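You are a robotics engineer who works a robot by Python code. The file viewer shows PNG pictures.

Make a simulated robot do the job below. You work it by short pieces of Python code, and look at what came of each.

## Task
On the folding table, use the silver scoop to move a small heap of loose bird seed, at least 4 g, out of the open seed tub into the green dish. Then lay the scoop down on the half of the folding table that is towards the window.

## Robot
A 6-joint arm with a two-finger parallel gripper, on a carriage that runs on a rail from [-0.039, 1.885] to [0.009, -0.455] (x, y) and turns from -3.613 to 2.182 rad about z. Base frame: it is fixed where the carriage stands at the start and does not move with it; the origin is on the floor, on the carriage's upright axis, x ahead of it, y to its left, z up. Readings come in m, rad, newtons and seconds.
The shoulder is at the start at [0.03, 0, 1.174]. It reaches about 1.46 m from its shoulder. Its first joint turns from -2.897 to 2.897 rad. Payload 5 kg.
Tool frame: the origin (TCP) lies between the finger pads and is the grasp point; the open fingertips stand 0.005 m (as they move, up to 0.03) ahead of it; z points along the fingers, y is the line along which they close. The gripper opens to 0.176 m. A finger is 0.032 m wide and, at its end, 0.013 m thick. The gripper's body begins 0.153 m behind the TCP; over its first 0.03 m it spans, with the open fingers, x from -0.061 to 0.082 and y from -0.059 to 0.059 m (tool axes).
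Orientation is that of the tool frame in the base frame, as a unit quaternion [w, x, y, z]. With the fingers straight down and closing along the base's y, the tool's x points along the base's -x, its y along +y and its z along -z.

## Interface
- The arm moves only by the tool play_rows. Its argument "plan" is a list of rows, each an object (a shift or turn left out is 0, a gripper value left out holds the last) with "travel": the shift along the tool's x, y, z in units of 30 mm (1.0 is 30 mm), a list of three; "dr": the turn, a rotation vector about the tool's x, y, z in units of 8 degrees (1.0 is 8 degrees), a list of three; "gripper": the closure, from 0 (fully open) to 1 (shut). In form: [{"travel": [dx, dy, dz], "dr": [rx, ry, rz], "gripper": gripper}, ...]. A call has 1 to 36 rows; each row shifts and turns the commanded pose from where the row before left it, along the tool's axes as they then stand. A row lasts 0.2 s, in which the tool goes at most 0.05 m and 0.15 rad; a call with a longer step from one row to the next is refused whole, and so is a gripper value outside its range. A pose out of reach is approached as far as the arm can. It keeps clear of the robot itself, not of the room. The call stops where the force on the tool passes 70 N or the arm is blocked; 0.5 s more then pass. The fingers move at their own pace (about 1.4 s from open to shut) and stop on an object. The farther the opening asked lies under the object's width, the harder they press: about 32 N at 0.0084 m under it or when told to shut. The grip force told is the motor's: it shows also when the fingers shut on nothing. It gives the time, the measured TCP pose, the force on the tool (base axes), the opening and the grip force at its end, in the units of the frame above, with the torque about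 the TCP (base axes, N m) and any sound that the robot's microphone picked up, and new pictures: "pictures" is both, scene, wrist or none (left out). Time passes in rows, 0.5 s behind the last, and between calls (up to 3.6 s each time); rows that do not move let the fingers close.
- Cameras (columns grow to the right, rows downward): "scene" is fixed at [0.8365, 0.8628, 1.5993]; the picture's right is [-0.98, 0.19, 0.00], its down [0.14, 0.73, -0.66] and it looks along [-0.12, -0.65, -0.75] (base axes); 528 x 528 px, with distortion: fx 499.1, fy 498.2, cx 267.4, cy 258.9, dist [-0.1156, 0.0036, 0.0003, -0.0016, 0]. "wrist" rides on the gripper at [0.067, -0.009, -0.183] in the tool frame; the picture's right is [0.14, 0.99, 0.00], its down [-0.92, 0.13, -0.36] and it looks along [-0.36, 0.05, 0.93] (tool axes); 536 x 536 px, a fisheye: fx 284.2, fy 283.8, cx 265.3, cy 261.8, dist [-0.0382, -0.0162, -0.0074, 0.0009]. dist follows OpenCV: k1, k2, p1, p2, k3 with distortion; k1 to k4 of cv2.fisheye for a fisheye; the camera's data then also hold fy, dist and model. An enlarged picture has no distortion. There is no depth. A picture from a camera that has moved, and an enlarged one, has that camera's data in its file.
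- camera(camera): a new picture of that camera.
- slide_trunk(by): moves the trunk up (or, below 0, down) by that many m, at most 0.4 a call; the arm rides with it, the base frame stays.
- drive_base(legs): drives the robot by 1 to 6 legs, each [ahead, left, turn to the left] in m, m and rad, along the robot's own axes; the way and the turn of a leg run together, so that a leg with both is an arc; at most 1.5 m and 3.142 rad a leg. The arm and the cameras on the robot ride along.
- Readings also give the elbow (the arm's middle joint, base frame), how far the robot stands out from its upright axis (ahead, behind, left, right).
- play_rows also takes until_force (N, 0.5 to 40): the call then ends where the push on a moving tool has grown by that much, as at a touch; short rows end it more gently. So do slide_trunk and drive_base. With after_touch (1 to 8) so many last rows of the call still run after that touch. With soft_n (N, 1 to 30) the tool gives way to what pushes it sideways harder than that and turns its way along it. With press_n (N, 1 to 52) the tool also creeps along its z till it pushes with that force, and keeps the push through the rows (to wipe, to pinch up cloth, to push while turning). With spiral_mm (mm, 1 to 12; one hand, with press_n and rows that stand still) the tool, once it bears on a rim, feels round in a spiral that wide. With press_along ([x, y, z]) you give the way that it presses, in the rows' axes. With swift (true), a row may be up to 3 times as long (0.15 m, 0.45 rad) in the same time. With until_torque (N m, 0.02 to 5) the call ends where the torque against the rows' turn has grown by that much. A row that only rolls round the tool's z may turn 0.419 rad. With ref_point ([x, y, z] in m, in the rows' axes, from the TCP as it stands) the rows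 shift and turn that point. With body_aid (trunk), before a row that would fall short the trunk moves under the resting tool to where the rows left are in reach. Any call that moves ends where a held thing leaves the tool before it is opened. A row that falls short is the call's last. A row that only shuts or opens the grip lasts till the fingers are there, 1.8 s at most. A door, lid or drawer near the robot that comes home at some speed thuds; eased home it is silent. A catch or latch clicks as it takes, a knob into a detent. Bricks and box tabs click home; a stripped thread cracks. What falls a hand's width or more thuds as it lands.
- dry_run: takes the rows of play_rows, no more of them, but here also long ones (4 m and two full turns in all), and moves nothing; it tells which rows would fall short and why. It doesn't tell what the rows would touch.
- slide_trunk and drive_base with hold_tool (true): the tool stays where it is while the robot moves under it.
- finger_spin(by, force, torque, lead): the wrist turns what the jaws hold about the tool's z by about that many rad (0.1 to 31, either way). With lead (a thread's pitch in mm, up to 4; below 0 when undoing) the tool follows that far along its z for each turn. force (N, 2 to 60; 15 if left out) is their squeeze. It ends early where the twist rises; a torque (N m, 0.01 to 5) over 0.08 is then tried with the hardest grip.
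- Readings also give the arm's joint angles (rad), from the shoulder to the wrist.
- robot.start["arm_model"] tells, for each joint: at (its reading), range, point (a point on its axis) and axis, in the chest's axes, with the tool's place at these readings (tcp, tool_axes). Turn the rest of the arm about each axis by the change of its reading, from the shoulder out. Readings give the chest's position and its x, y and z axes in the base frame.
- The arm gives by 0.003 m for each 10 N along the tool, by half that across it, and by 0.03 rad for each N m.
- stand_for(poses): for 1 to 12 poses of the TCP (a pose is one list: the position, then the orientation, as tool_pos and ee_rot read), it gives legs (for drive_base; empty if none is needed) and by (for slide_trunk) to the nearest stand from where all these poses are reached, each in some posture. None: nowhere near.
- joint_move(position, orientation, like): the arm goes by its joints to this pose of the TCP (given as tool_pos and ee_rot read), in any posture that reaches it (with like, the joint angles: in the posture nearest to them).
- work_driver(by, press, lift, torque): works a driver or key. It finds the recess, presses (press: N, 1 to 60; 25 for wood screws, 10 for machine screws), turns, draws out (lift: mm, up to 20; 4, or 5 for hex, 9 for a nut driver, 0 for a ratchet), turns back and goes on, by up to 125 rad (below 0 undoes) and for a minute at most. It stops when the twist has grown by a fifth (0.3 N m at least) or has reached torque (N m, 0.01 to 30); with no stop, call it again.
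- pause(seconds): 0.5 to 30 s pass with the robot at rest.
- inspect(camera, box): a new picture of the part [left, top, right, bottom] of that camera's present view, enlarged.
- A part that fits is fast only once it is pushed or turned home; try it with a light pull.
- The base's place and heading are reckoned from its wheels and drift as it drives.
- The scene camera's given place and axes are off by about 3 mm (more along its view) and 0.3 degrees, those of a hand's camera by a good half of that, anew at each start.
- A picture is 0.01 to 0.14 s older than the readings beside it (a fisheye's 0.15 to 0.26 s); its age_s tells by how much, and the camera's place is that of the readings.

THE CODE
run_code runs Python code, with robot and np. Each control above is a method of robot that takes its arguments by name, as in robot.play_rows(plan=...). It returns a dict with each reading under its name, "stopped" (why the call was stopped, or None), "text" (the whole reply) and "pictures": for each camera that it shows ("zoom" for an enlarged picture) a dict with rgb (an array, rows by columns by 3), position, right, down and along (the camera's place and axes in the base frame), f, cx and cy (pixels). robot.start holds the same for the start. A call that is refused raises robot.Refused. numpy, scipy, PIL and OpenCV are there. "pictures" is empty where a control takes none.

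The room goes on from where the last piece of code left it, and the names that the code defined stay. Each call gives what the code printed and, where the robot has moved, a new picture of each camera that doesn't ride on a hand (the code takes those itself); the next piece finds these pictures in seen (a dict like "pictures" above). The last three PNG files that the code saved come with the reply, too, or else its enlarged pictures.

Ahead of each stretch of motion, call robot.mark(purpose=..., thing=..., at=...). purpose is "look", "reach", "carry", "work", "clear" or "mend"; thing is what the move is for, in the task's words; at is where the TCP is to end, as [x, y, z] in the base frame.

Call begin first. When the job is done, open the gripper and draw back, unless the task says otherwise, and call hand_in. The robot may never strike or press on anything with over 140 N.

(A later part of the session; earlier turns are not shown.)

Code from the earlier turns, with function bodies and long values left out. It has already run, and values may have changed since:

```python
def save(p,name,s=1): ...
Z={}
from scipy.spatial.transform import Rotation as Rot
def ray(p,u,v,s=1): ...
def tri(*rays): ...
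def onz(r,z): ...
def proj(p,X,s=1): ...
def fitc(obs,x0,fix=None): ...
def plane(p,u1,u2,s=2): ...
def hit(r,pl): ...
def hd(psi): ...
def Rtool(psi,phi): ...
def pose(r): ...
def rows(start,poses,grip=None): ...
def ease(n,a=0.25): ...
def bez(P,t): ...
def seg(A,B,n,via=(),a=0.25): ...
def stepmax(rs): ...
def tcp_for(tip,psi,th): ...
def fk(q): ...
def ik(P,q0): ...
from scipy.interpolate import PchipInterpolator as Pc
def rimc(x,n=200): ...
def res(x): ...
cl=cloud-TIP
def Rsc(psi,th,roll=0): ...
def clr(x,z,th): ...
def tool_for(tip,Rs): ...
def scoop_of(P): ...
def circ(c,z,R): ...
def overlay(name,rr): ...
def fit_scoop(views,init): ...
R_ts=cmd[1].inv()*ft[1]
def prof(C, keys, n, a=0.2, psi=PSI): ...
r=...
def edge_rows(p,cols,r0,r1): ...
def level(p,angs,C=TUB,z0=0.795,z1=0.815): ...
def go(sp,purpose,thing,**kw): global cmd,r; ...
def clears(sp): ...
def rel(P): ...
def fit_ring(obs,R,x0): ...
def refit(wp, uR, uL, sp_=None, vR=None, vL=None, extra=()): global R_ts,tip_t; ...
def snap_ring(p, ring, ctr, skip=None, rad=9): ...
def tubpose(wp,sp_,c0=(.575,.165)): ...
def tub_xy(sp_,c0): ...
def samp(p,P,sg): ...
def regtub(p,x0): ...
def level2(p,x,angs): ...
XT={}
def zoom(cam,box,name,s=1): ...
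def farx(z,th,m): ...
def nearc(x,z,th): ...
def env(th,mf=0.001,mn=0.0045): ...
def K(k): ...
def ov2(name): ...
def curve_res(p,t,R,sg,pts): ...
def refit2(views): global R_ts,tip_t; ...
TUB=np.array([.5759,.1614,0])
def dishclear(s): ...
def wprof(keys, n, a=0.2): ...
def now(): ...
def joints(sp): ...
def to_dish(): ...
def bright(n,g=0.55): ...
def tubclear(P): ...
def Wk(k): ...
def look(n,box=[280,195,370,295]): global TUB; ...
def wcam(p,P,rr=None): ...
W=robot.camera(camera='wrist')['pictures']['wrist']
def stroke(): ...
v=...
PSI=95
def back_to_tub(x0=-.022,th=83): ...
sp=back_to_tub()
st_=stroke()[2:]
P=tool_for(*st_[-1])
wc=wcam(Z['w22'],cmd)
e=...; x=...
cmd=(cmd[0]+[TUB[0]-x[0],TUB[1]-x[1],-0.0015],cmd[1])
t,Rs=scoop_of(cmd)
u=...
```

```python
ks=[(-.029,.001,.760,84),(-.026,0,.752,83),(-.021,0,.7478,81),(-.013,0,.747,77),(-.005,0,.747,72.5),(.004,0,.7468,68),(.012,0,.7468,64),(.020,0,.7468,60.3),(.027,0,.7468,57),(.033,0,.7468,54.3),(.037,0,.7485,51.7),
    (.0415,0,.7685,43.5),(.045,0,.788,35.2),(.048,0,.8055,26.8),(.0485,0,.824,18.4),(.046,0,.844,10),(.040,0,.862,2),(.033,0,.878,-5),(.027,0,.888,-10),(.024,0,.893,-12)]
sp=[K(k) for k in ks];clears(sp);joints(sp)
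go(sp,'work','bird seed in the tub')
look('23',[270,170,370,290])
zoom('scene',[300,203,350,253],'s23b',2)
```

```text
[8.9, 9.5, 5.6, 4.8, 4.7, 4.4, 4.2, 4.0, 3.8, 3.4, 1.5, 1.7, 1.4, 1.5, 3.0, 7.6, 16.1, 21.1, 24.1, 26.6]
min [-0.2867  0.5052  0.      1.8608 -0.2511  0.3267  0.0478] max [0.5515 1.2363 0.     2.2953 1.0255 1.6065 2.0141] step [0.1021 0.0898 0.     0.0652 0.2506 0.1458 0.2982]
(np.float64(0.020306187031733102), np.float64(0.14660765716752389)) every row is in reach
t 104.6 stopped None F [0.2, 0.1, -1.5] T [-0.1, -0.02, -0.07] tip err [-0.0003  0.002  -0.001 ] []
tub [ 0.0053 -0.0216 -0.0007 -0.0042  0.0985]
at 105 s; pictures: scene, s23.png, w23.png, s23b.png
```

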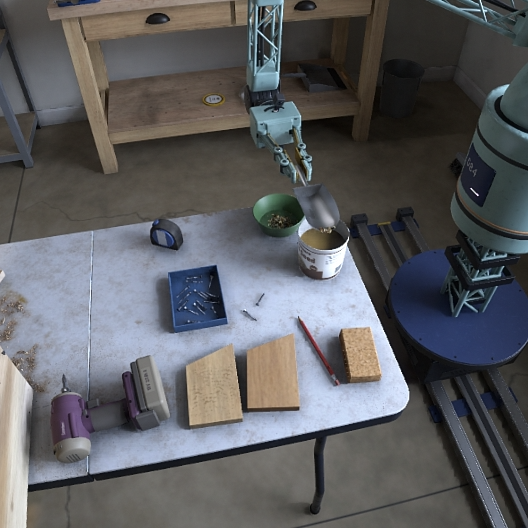

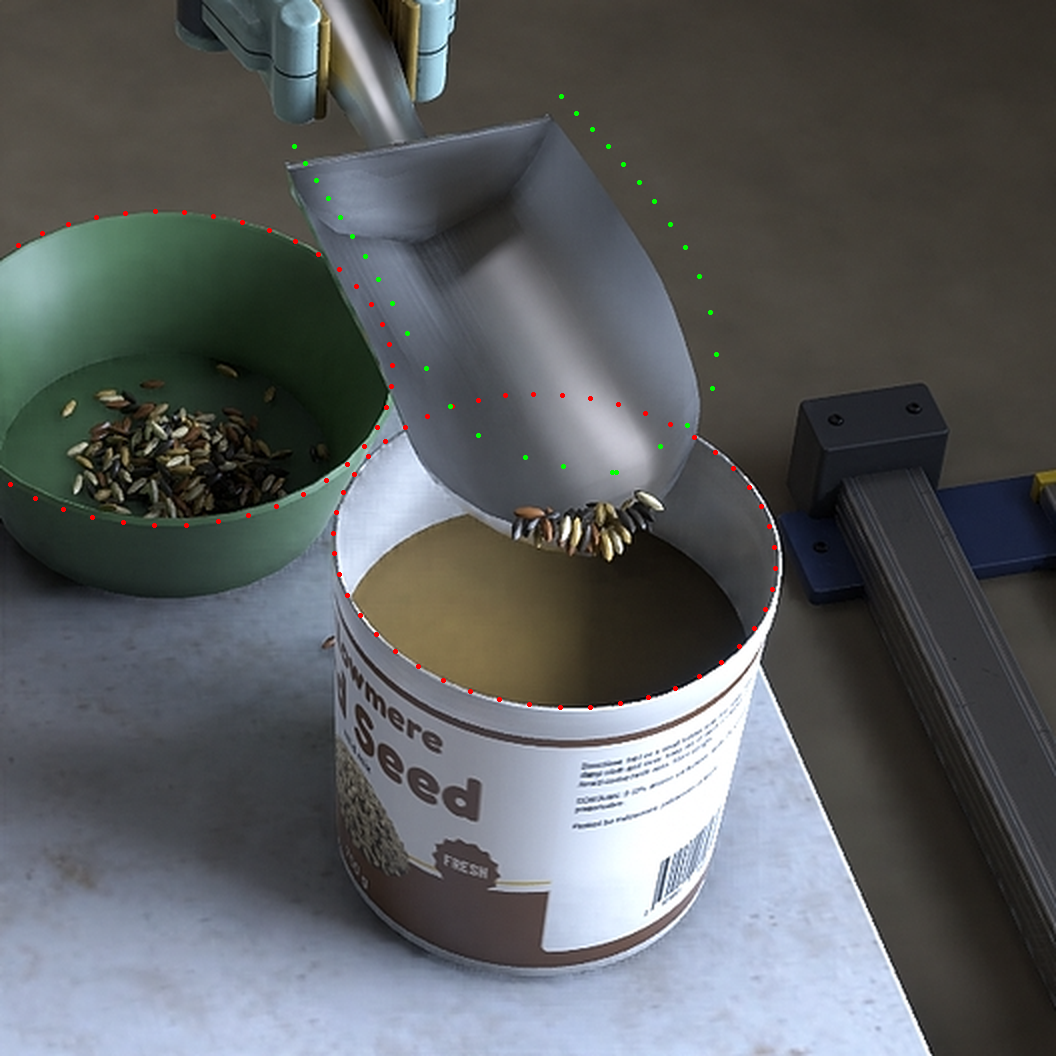

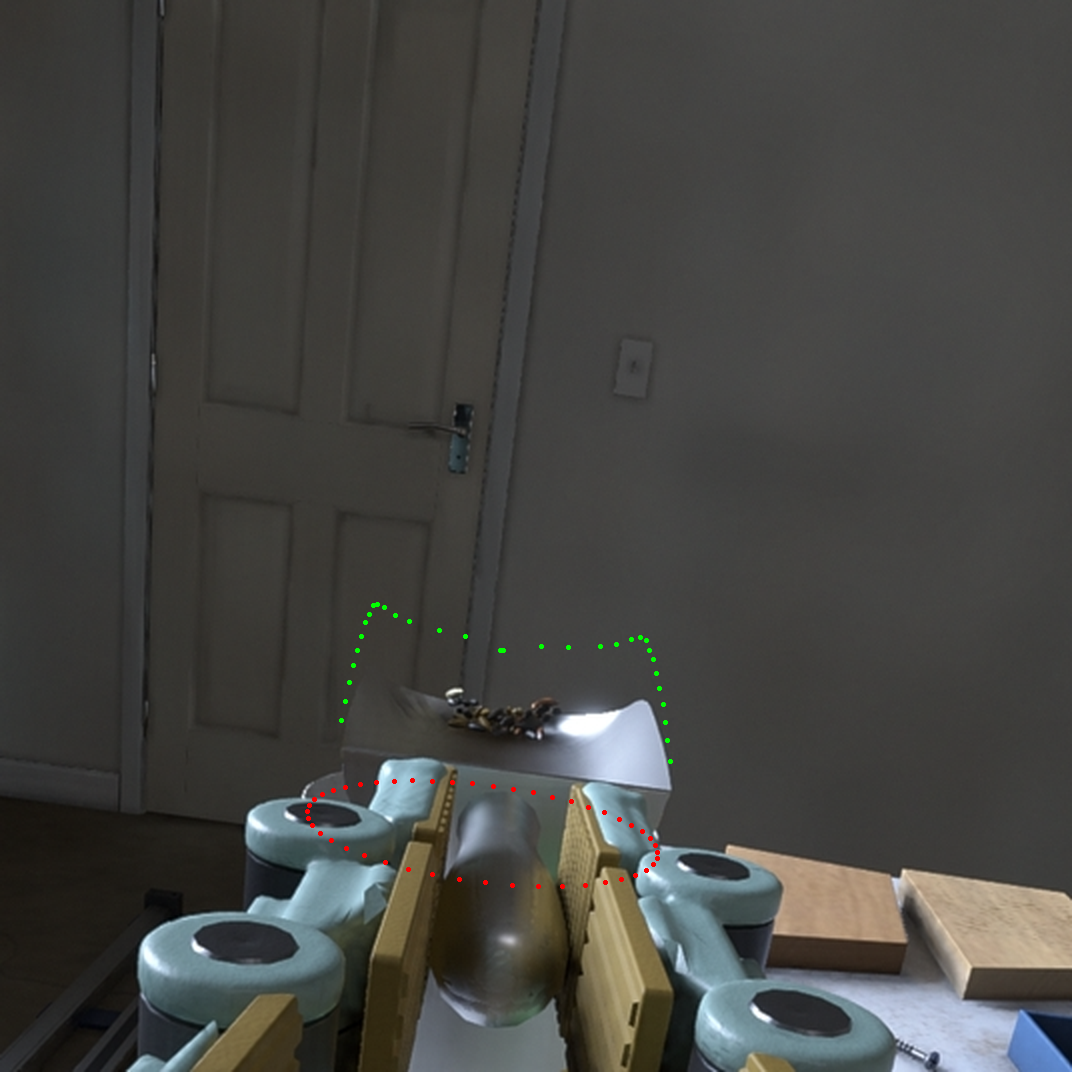

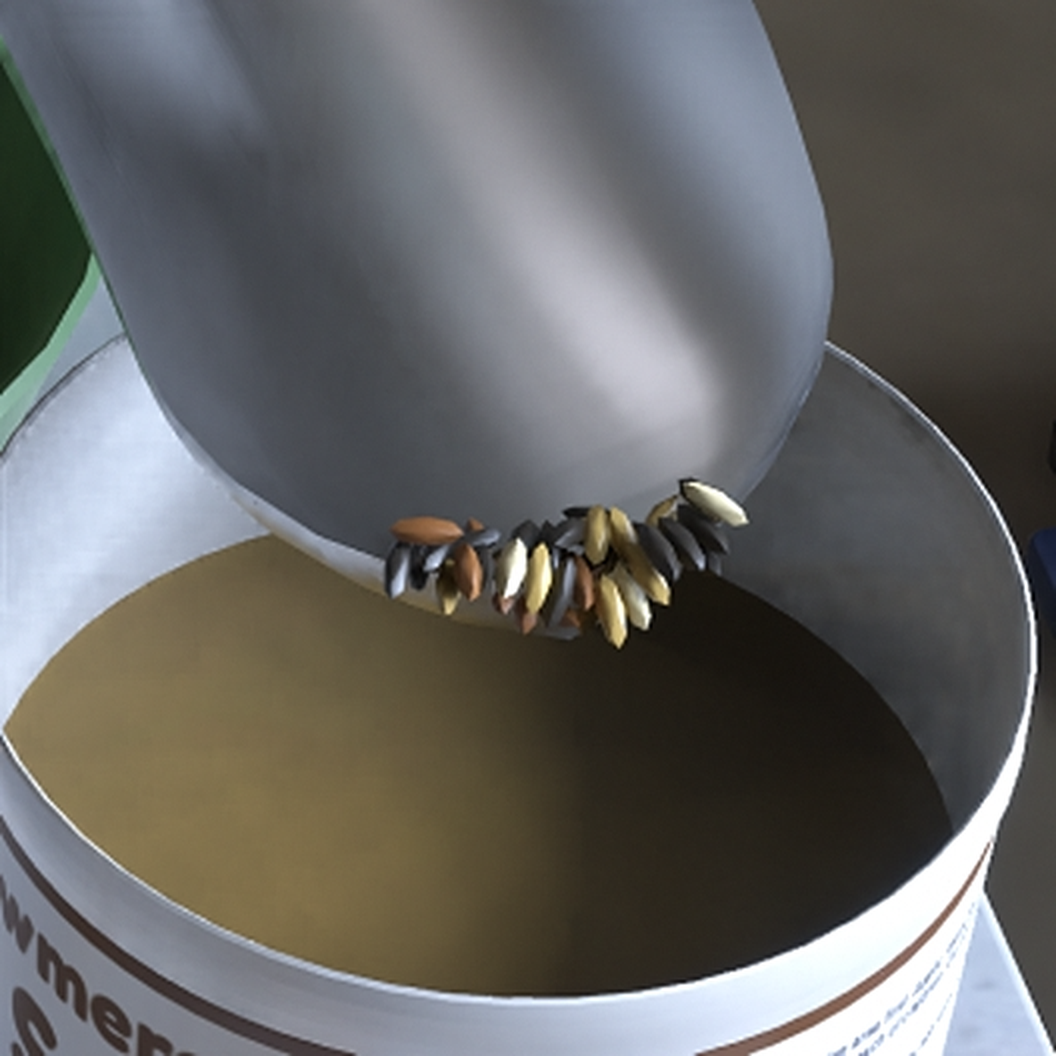

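```python
refit2([(wcam(Z['w23'],cmd),[(670,791),(342,747)],[(660,745),(645,703)],[(350,710),(362,672)]),
        (Z['s23'],[(286,165),(550,116)],[(338,280),(388,390),(425,470),(470,505)],[(610,200),(668,295),(698,385),(690,450)])])
print('phi_eff',np.degrees(np.arcsin(R_ts.apply([1,0,0])[2])))
sp=wprof([now(),[.603,.085,.888,97,-9,0],[.643,.008,.832,100,0,0],[.645,-.002,.797,102,22,0],[.644,-.002,.777,106,50,0],[.647,-.006,.772,110,102,0]],28,a=0.14)
clears(sp);print([round(float(dishclear(s)*1000)) for s in sp]);joints(sp)
print([ (tool_for(*s)[0]+tool_for(*s)[1].apply([-.065,0,-.153])).round(3).tolist() for s in sp[:14:3]])
assert min(tubclear(s[1].apply(cl)+s[0]-TUB) for s in sp)>0.008
go(sp+[sp[-1]]*2,'work','bird seed into the green dish')
zoom('scene',[240,160,320,245],'s24',2)
zoom('wrist',[170,90,370,290],'w24',2)
zoom('scene',[258,195,304,238],'s24b',2);bright('s24b')
```

```text
resid [ 1.3  2.3  2.7  1.3 -2.3 -0.2 -2.7 -4.1  1.6 -1.5  4.1 -1.7  2.3  1.2
  0.2 -0.9  3.1  0.9 -0.6  2.1]
tip [ 0.0253 -0.0024  0.8704] [94.1126 -4.8727  0.7312]
grip point in tool [-0.0049 -0.0007  0.0139]
phi_eff 85.68059431259692
[15.7, 19.6, 25.2, 31.6, 36.8, 42.5, 51.0, 64.6, 81.0, 92.9, 98.7, 102.4, 104.8, 105.5, 105.2, 104.8, 104.5, 104.1, 103.9, 103.7, 101.4, 97.6, 92.5, 86.8, 80.8, 76.1, 73.0, 71.7]
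[76, 78, 81, 85, 86, 85, 79, 72, 62, 52, 45, 40, 37, 36, 36, 37, 37, 35, 34, 33, 33, 32, 32, 31, 30, 29, 28, 28]
min [-0.2553  0.5207  0.      1.3966 -0.7132  0.4143  0.0512] max [0.6327 1.3295 0.     2.2352 0.9403 1.8368 2.1366] step [0.0963 0.0796 0.     0.0684 0.2721 0.1148 0.3349]
[[0.607, -0.187, 0.813], [0.626, -0.227, 0.807], [0.662, -0.287, 0.803], [0.704, -0.343, 0.802], [0.716, -0.35, 0.87]]
(np.float64(0.025443886868216584), np.float64(0.12124532844526599)) every row is in reach
t 111.0 stopped None F [-0.4, -0.4, -1.1] T [0.07, 0.01, 0.02] tip err [ 0.0005  0.0028 -0.0008] []
at 111 s; pictures: scene, s24.png, w24.png, s24b.png
```

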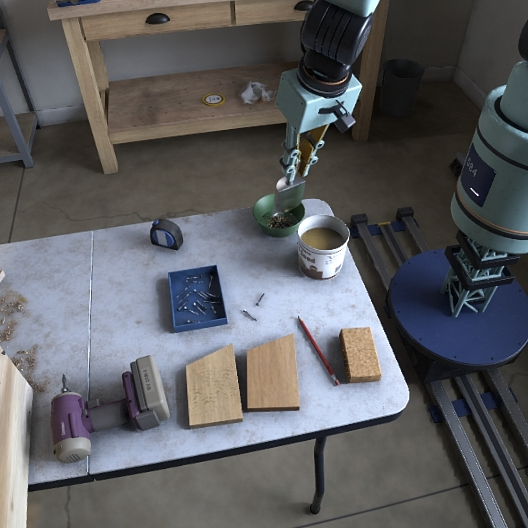

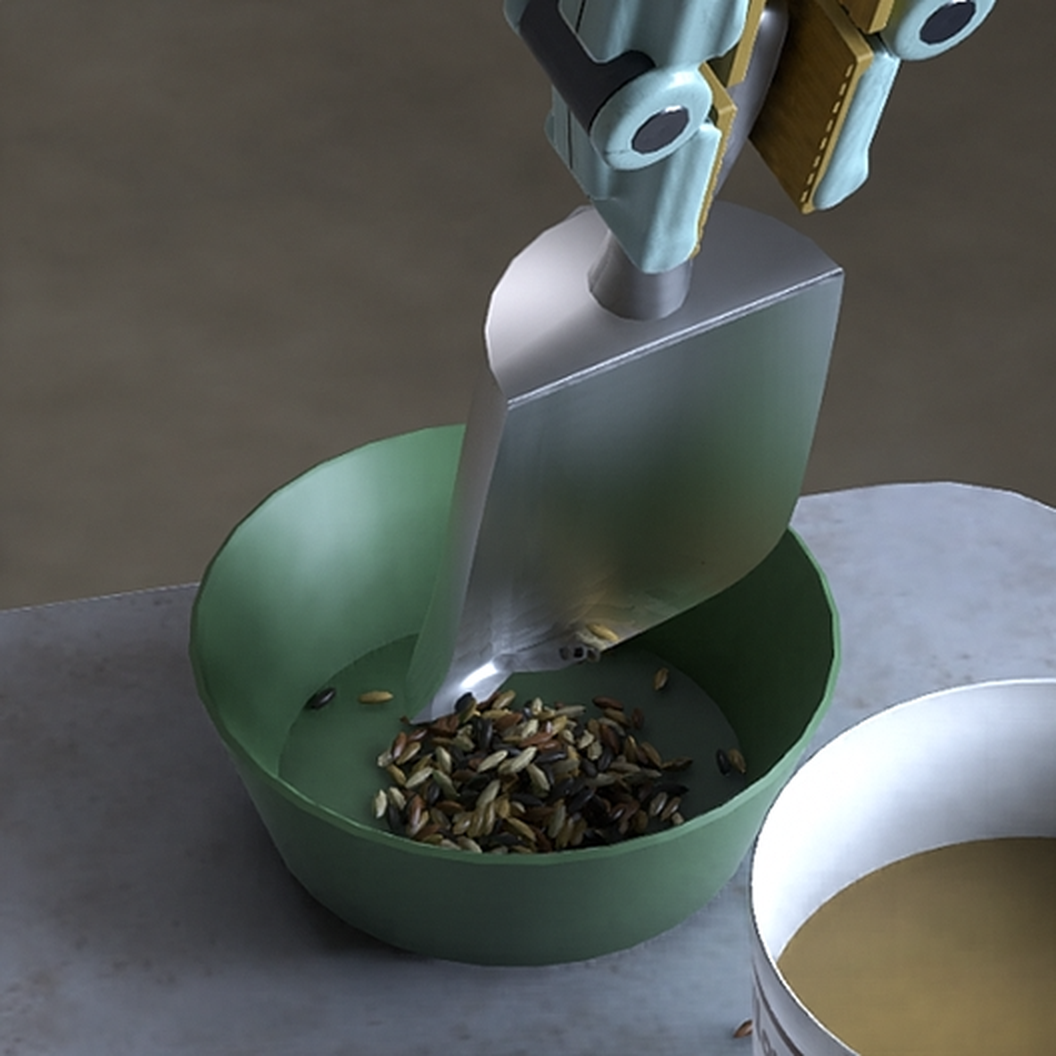

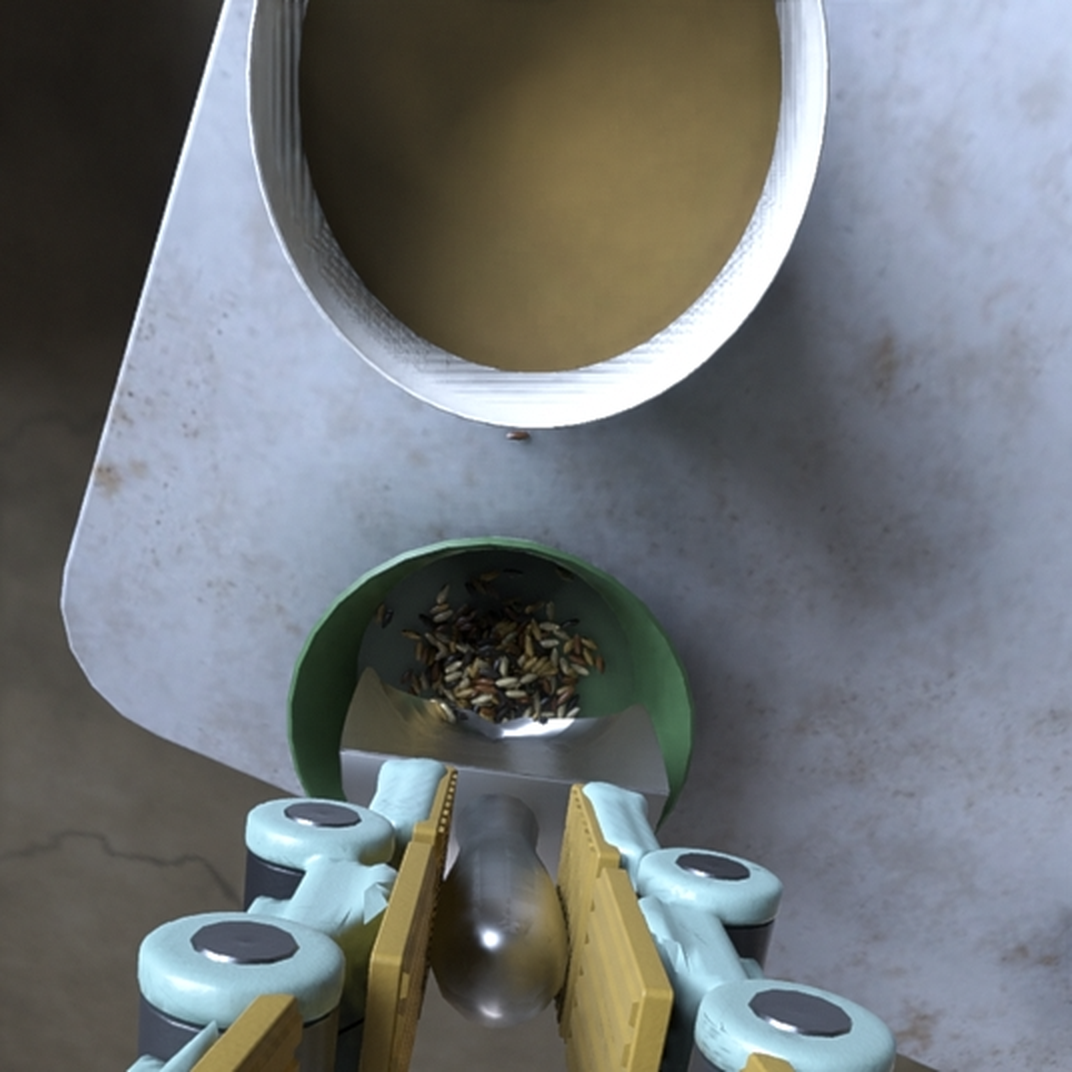

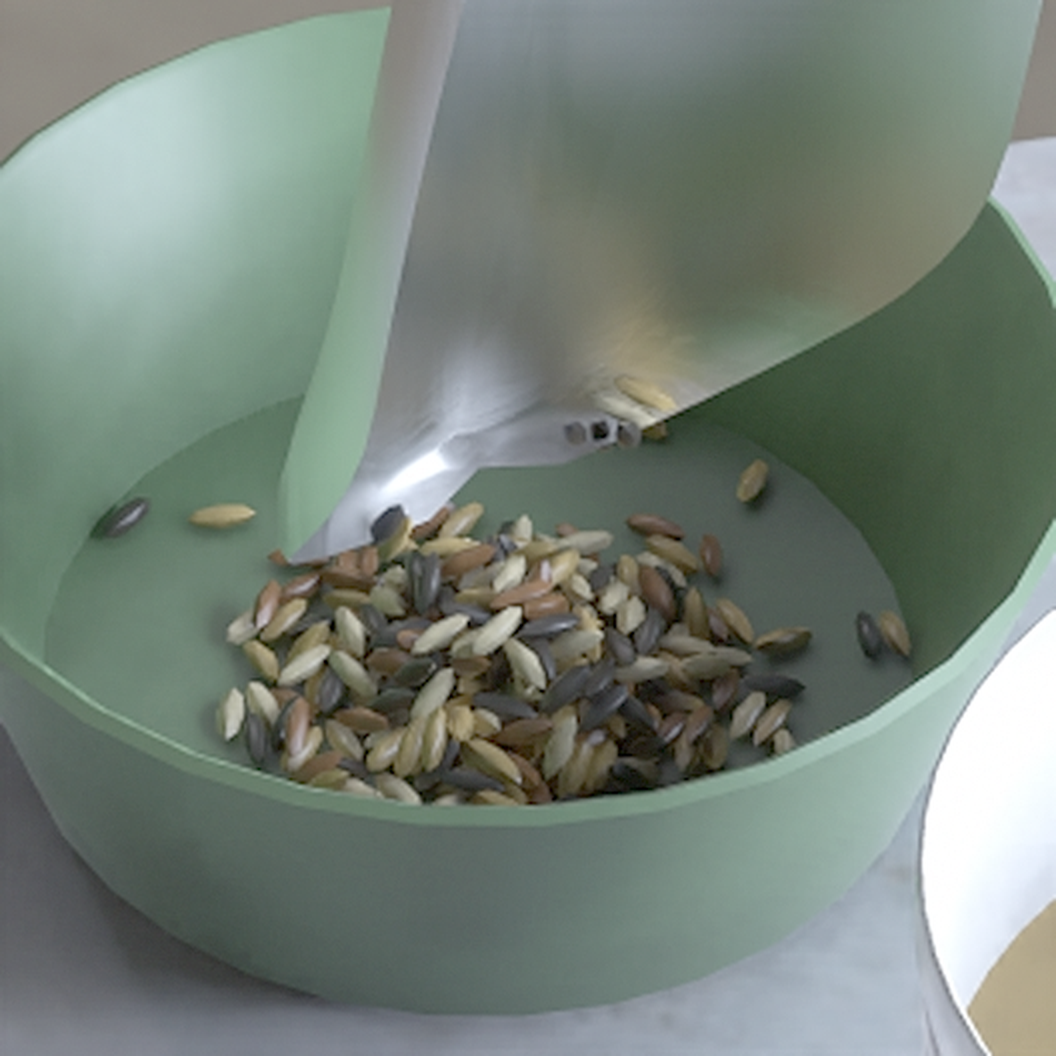

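```python
cmd=(cmd[0]+[0,0.002,-0.0005],cmd[1])
refit2([(wcam(Z['w24'],cmd),[(668,794),(340,750)],[(658,748),(643,708)],[(349,712),(362,672)]),
        (Z['s24'],[(507,405),(843,270)],[(487,500),(465,600),(440,690)],[(822,390),(797,505),(760,563),(690,608)])])
print('phi_eff',np.degrees(np.arcsin(R_ts.apply([1,0,0])[2])))
A=scoop_of(cmd)
P=np.array([A[0],[.648,.002,.795],[.660,.020,.815],[.715,.100,.815],[.745,.158,.785],[.748,.163,.764]])
Rl=[A[1],Rsc(107,68),Rsc(104,40),Rsc(100,14,-4),Rsc(98,2,-8),Rsc(98,0,-9)];R0=Rl[2]
an=np.array([(Rl[i].inv()*Rl[i+1]).magnitude() for i in range(len(Rl)-1)])
s=np.r_[0,np.cumsum(np.hypot(np.linalg.norm(np.diff(P,axis=0),axis=1),0.2*an))];s/=s[-1]
rv=np.array([(R0.inv()*R).as_rotvec() for R in Rl]);e=ease(22,0.2)
sp=[(p,R0*Rot.from_rotvec(v)) for p,v in zip(Pc(s,P)(e),Pc(s,rv)(e))]
clears(sp);print([round(float(dishclear(s)*1000)) for s in sp]);joints(sp)
T=tool_for(*sp[-1]);print(T[0],T[0]+T[1].apply([-.065,0,-.13]),T[0]+T[1].apply([0,0,-.333]))
assert min(dishclear(s) for s in sp)>0.012
go(sp,'carry','silver scoop to the window half of the table')
zoom('scene',[190,160,310,290],'s25',2);ov2('s25')
zoom('wrist',[170,90,370,290],'w25',2);ov2('w25')
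```

```text
resid [-3.6 -5.3 -0.6 -4.8 -0.5 -2.6  1.3  1.2 -4.5 -2.6 -3.1 -3.2 -0.1  0.7
 -0.6  0.8 -1.2  1.6 -1.5]
tip [-0.1547 -0.051   0.769 ] [-73.4584  78.9406 176.5907]
grip point in tool [-0.0056 -0.0013  0.0157]
phi_eff 84.70177253015213
[70.4, 73.9, 78.9, 84.5, 90.1, 94.7, 97.8, 98.0, 95.6, 92.3, 88.4, 82.7, 76.8, 71.8, 69.4, 69.4, 71.3, 74.9, 78.5, 80.3, 81.1, 81.3]
[26, 28, 31, 35, 38, 41, 44, 47, 49, 49, 46, 39, 34, 38, 45, 50, 48, 40, 34, 29, 19, 16]
min [-0.2458  0.5077  0.      1.3599 -0.6783  0.4212  0.1672] max [0.4864 1.3982 0.     2.2315 1.0173 1.6851 2.0953] step [0.1028 0.0708 0.     0.0724 0.2623 0.1318 0.3197]
[ 0.7735 -0.0405  0.7914] [ 0.7994 -0.1736  0.7391] [ 0.8121 -0.3699  0.8212]
(np.float64(0.029566889587871306), np.float64(0.13188339141217648)) every row is in reach
t 116.3 stopped None F [-0.2, 0.2, -0.9] T [-0.05, -0.03, -0.06] tip err [ 0.0012  0.0001 -0.0009] []
at 116 s; pictures: scene, s25.png, w25.png
```

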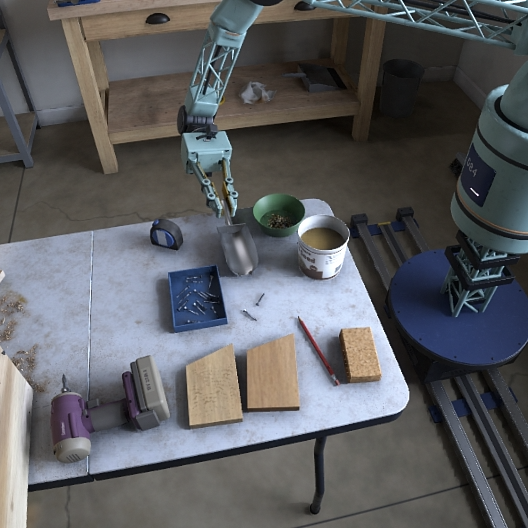

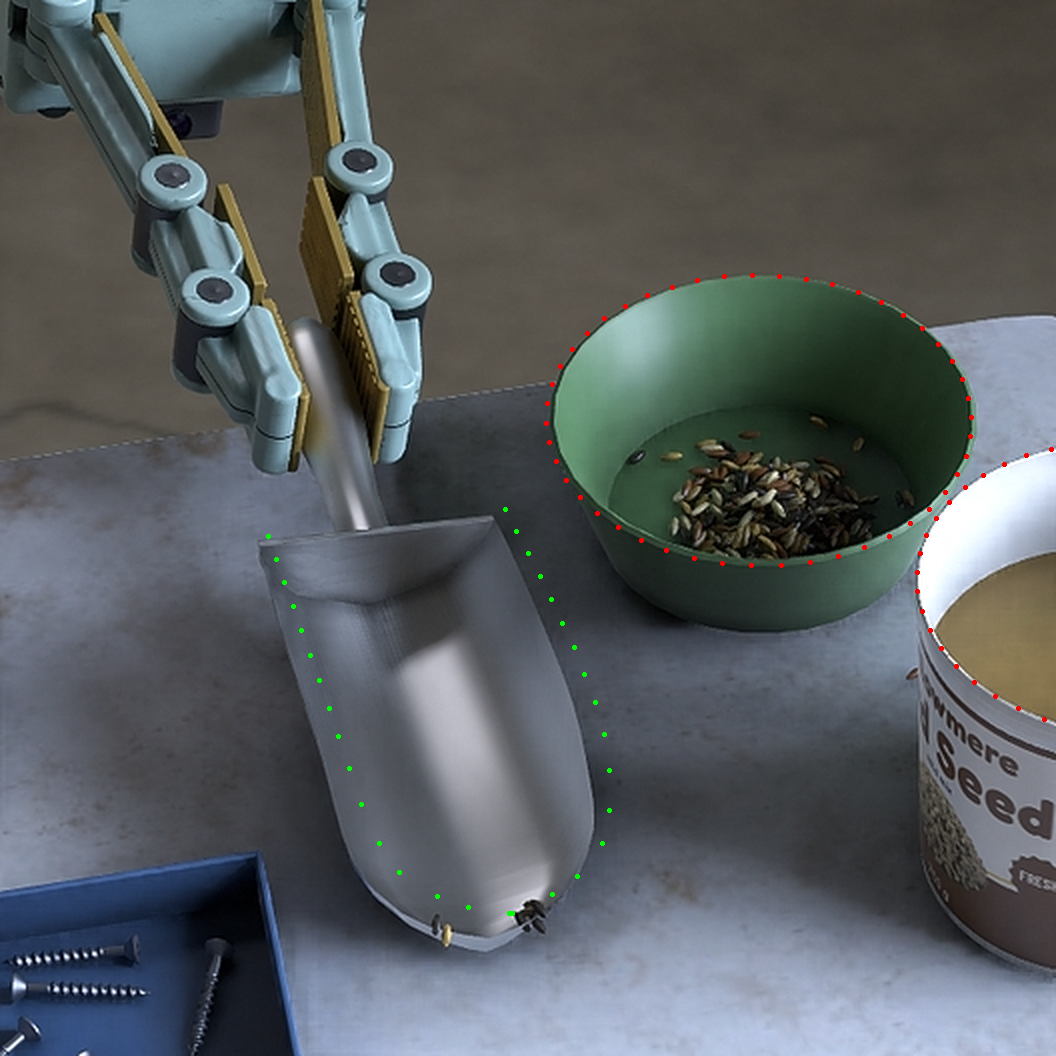

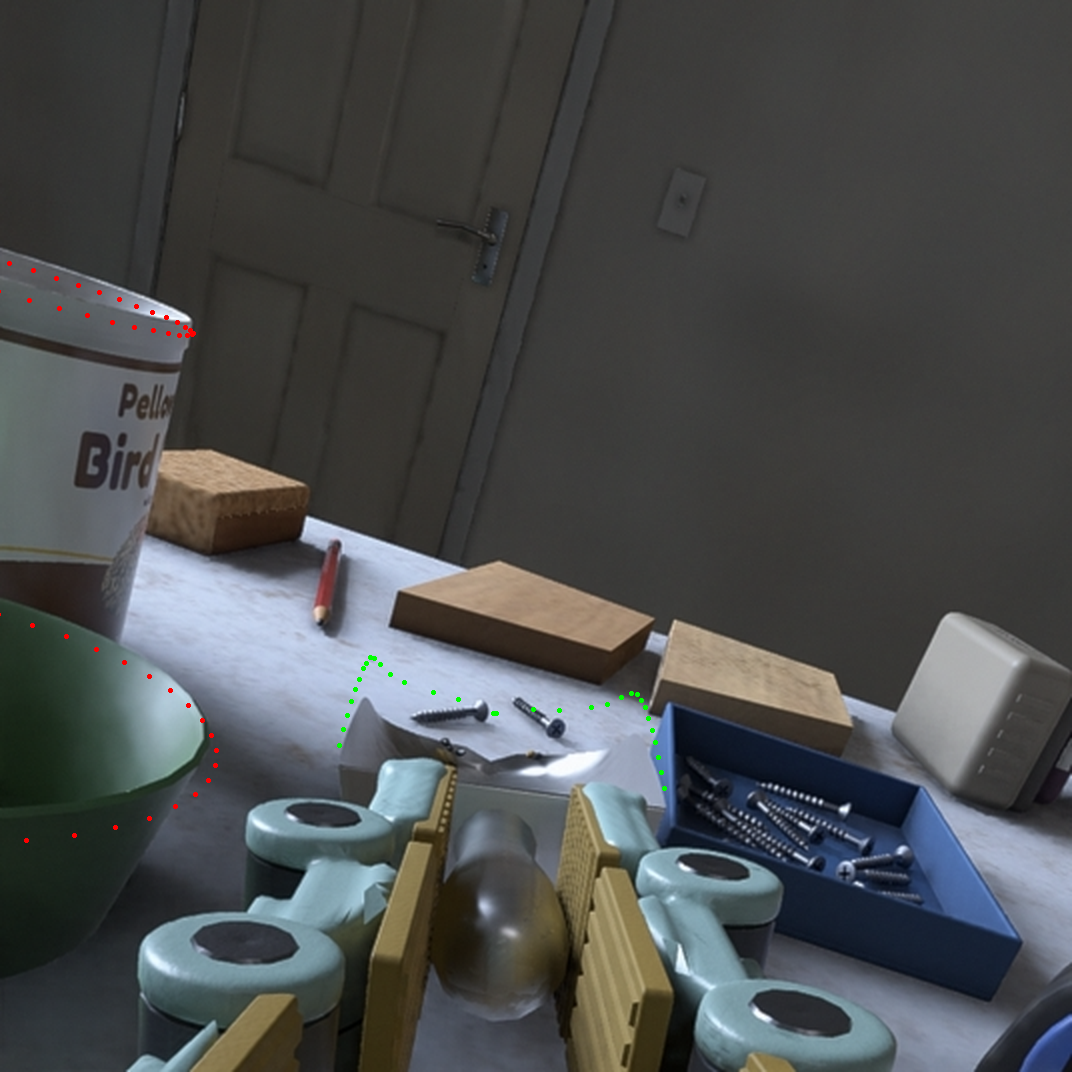

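```python
t,Rs=scoop_of(cmd);sp=seg((t,Rs),(t-[0,0,0.021],Rs),7,a=0.1)
go(sp,'carry','silver scoop to the window half of the table',until_force=3.5);print(r['text'])
zoom('scene',[190,160,310,290],'s26',2)
zoom('wrist',[170,120,370,320],'w26',2)
```

```text
(np.float64(0.003333333333333411), np.float64(4.079219866531553e-16)) every row is in reach
t 118.7 stopped stopped in row 7: the force on the tool changed by as much as was asked; the commanded pose now lies on the row's line, as far along as the tool got F [0.0, -0.3, 0.9] T [0.07, 0.0, -0.03] tip err [ 0.0028 -0.0004  0.0034] []
time_s: 118.7
tool_pos: [0.7756, -0.0411, 0.7733]
ee_rot: [-0.467, 0.446, 0.587, 0.488]
wrist_force: [0.0, -0.3, 0.9]
torque: [0.07, 0.0, -0.03]
opening: 0.0211
finger_force: 31.5
joint angles: [0.442, 1.428, 0.0, 1.333, 1.019, 1.686, 0.164]
elbow: [0.6177, -0.2771, 1.2238]
joints allow a turn about the tool's z of: [2.793, -3.142]
trunk travel left (down, up): [-0.14, 0.21]
robot x, y, heading: [0.001, 0.0029, 0.002]
stands out: [0.87, 0.247, 2.118, 0.687]
chest position: [0.0008, 0.0009, 1.1718]
chest axes: [[1.0, 0.0, 0.0], [0.0, 1.0, 0.0], [0.0, 0.0, 1.0]]
stopped in row 7: the force on the tool changed by as much as was asked; the commanded pose now lies on the row's line, as far along as the tool got
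at 119 s; pictures: scene, s26.png, w26.png
```

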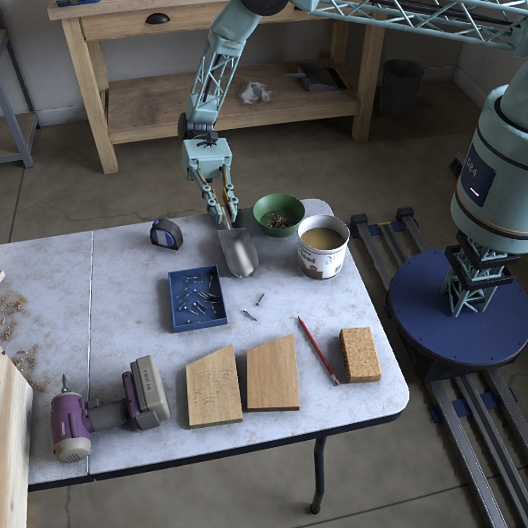

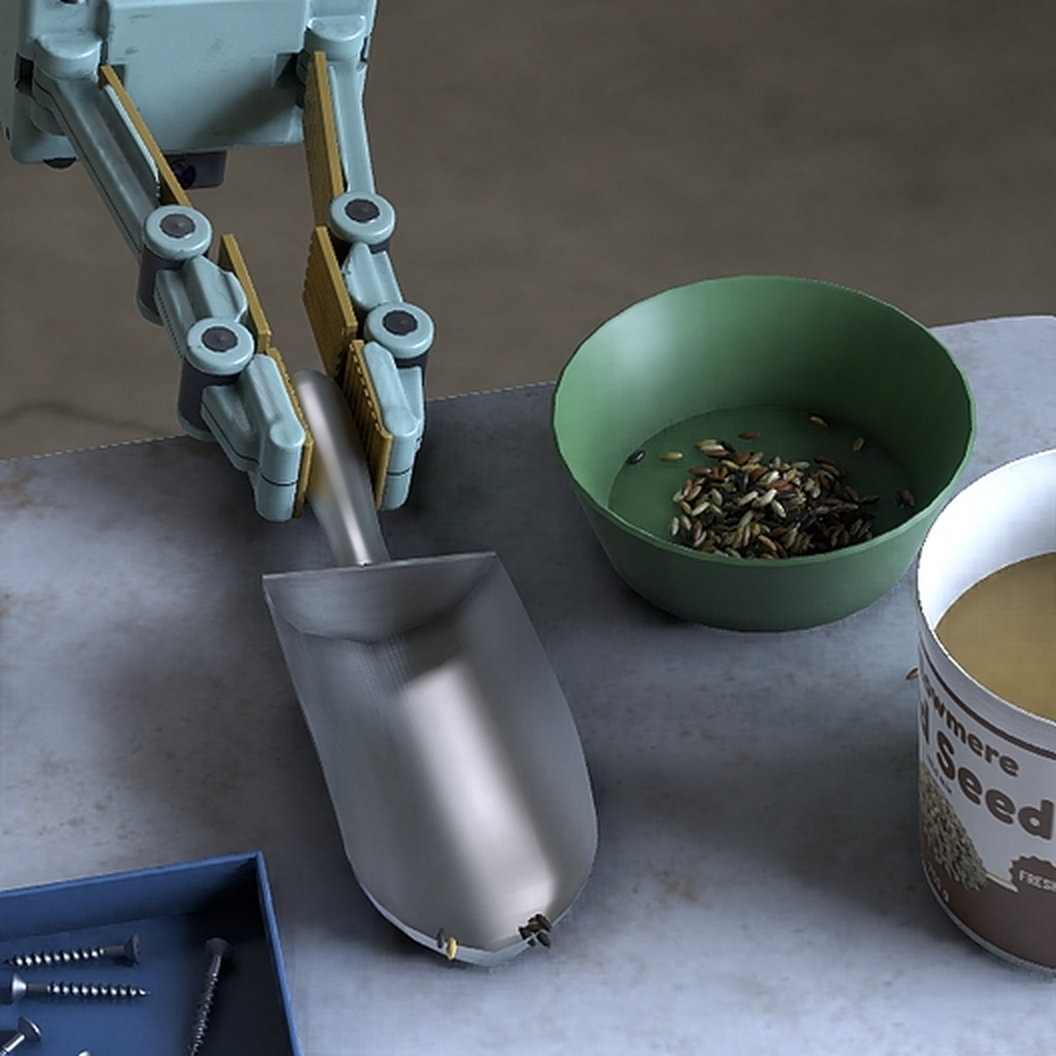

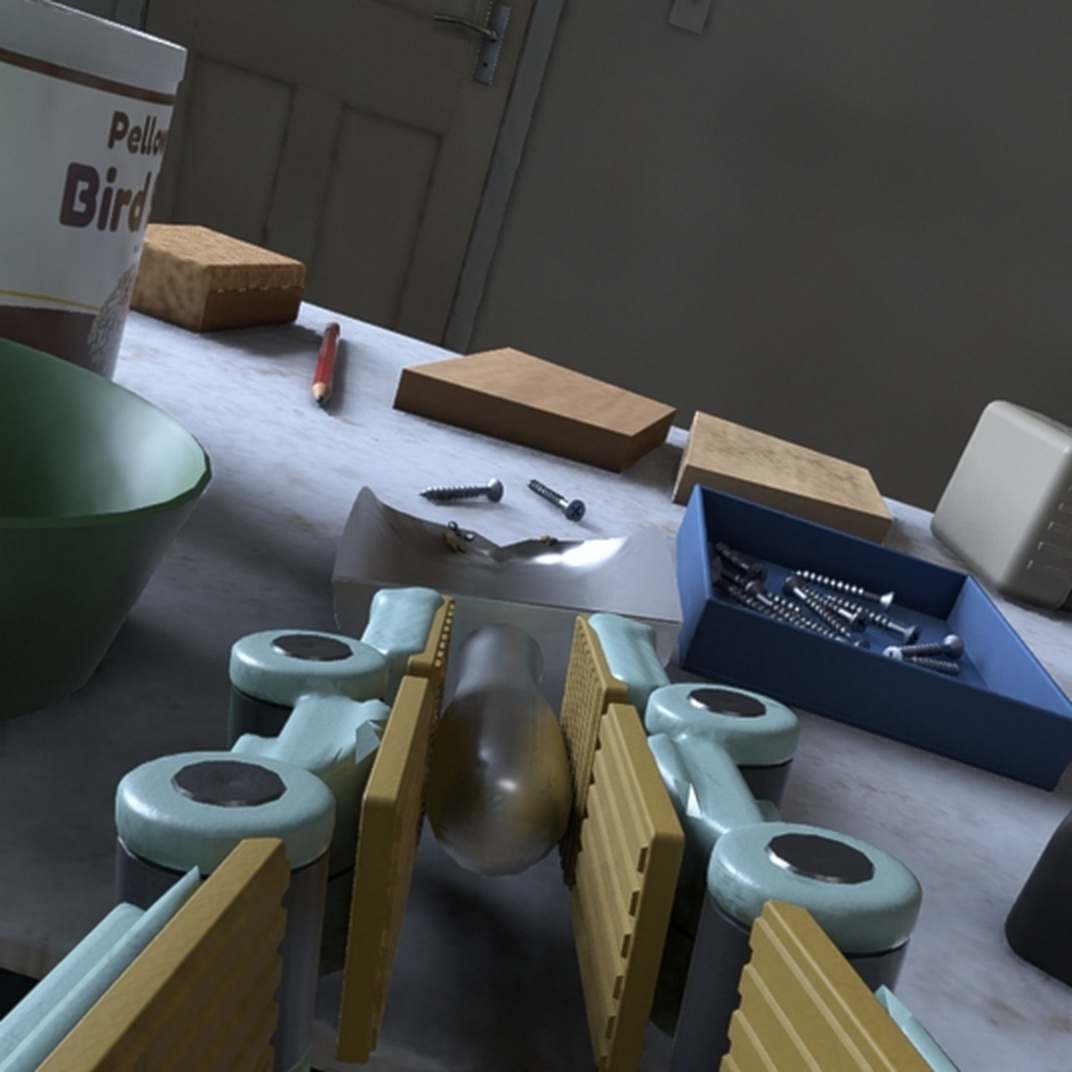

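```python
E=(np.array([0.785,-0.13,0.95]),Rtool(98,45))
path=seg(cmd,E,10,via=[cmd[0]+[0.004,-0.03,0.08]],a=0.3)
rs=[{'gripper':0.70}]+rows(cmd,path,[.70,.70,.70,.5,.2,0,0,0,0,0]);print(stepmax(rs));d=robot.dry_run(plan=rs)['text'];print(d)
assert d.startswith('every')
robot.mark(purpose='clear',thing='silver scoop',at=E[0].tolist())
r=robot.play_rows(plan=rs);print(r['text']);cmd=E
W=robot.camera(camera='wrist')['pictures']['wrist'];save(W,'wend.png',2)
zoom('scene',[290,205,370,295],'send_t',2);print('tub',regtub(Z['send_t'],XT['23']))
zoom('scene',[200,170,370,300],'send',2)
u,v=proj(W,np.array([.64,.03,.745]))[0];zoom('wrist',[int(u-55),int(v-55),int(u+55),int(v+55)],'wend2',2);bright('wend2',0.65)
save(W,'wend.png',2)
```

```text
Traceback (most recent call last):
  File "code58", line 4, in <module>
    rs=[{'gripper':0.70}]+rows(cmd,path,[.70,.70,.70,.5,.2,0,0,0,0,0]);print(stepmax(rs));d=robot.dry_run(plan=rs)['text'];print(d)
                                                                             ~~~~~~~^^^^
  File "code6", line 31, in stepmax
    def stepmax(rs): return max(np.linalg.norm(r['travel'])*.03 for r in rs),max(np.linalg.norm(r['dr'])*np.radians(8) for r in rs)
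                            ~~~^^^^^^^^^^^^^^^^^^^^^^^^^^^^^^^^^^^^^^^^^^^^^
  File "code6", line 31, in <genexpr>
    def stepmax(rs): return max(np.linalg.norm(r['travel'])*.03 for r in rs),max(np.linalg.norm(r['dr'])*np.radians(8) for r in rs)
                                               ~^^^^^^^^^^
KeyError: 'travel'
at 119 s; pictures: none, as the robot has not moved
```

```python
print(stepmax(rs[1:]));d=robot.dry_run(plan=rs)['text'];print(d)
assert d.startswith('every')
robot.mark(purpose='clear',thing='silver scoop',at=E[0].tolist())
r=robot.play_rows(plan=rs);print(r['text']);cmd=E
W=robot.camera(camera='wrist')['pictures']['wrist']
zoom('scene',[290,205,370,295],'send_t',2);print('tub',regtub(Z['send_t'],XT['23']))
zoom('scene',[200,170,370,300],'send',2)
u,v=proj(W,np.array([.64,.03,.745]))[0];zoom('wrist',[int(u-45),int(v-45),int(u+45),int(v+45)],'wend2',2);bright('wend2',0.65)
save(W,'wend.png',2)
```

```text
(np.float64(0.030021164268561957), np.float64(0.10183692601422552))
every row is in reach
time_s: 121.8
tool_pos: [0.7845, -0.1291, 0.9501]
ee_rot: [-0.288, 0.606, 0.698, 0.25]
wrist_force: [0.5, -0.1, 0.4]
torque: [0.0, 0.06, -0.02]
opening: 0.1762
finger_force: 0.1
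joint angles: [0.431, 0.92, 0.0, 1.567, 0.682, 1.236, 0.574]
elbow: [0.5253, -0.2248, 1.5312]
joints allow a turn about the tool's z of: [2.443, -3.491]
trunk travel left (down, up): [-0.14, 0.21]
robot x, y, heading: [0.001, 0.0029, 0.002]
stands out: [0.914, 0.247, 2.118, 0.687]
chest position: [0.0009, 0.001, 1.1718]
chest axes: [[1.0, 0.0, -0.0001], [0.0, 1.0, -0.0001], [0.0001, 0.0001, 1.0]]
tub [ 0.0051 -0.0215 -0.0003 -0.0032  0.0986]
at 122 s; pictures: scene, send.png, wend2.png, wend.png
```

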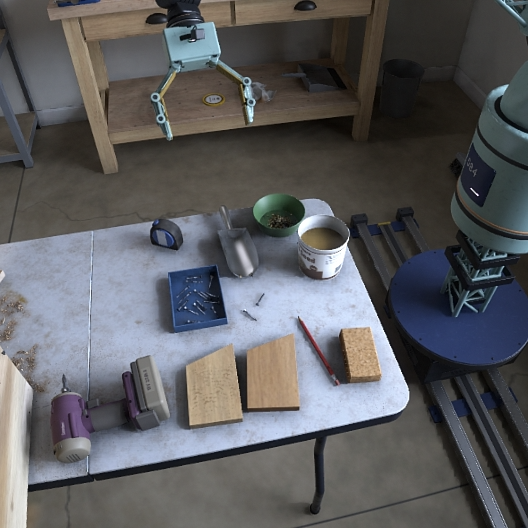

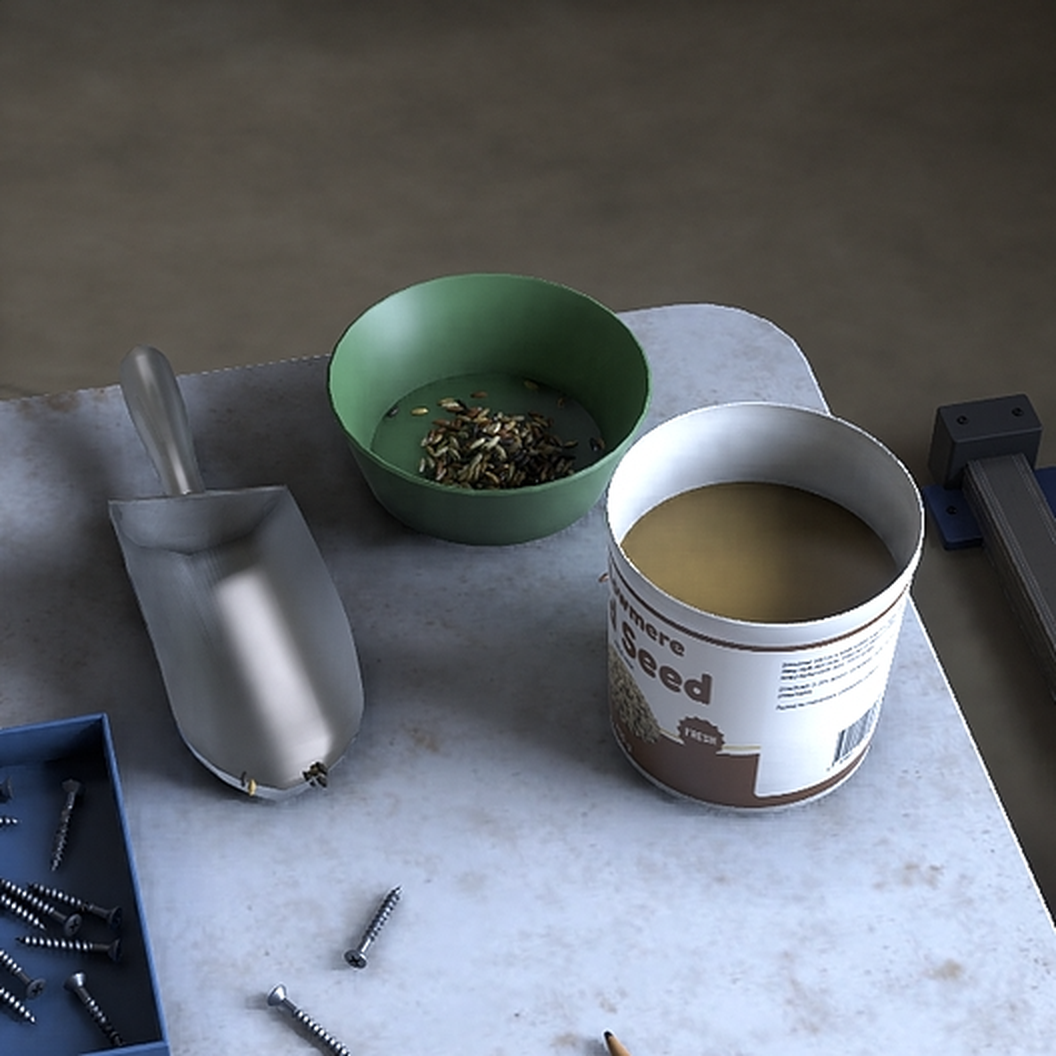

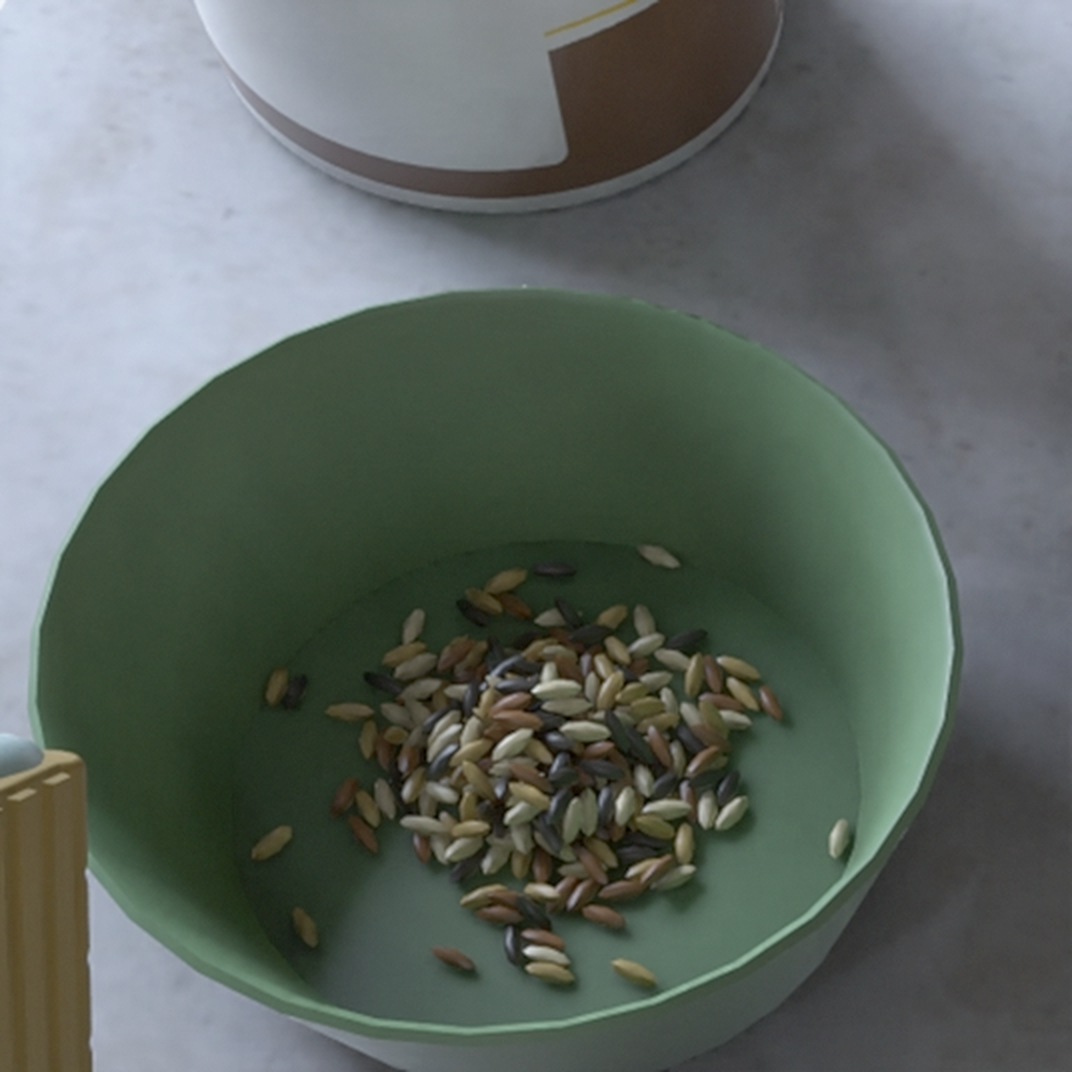

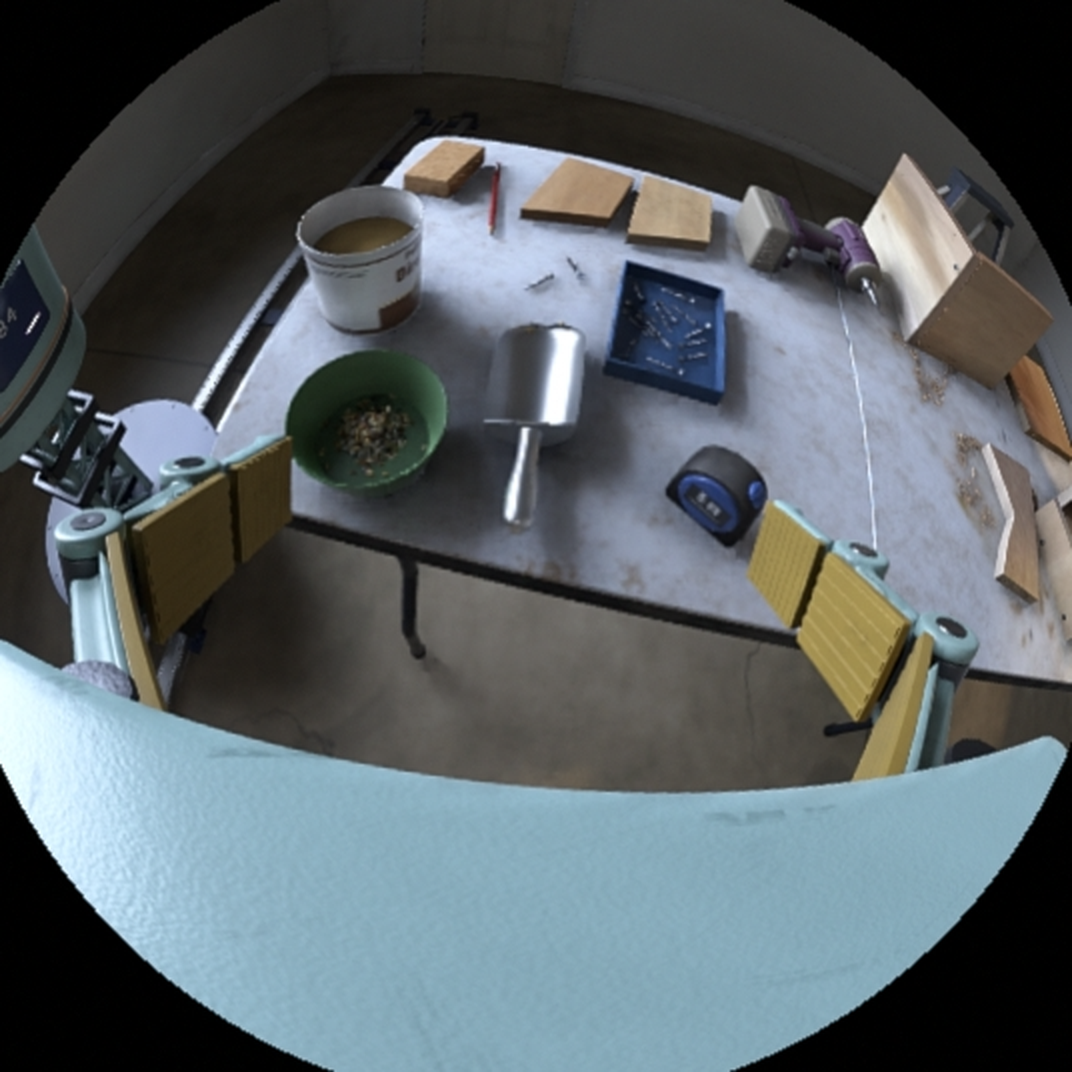

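Request:
hand_in()

```text
Handed in.
```

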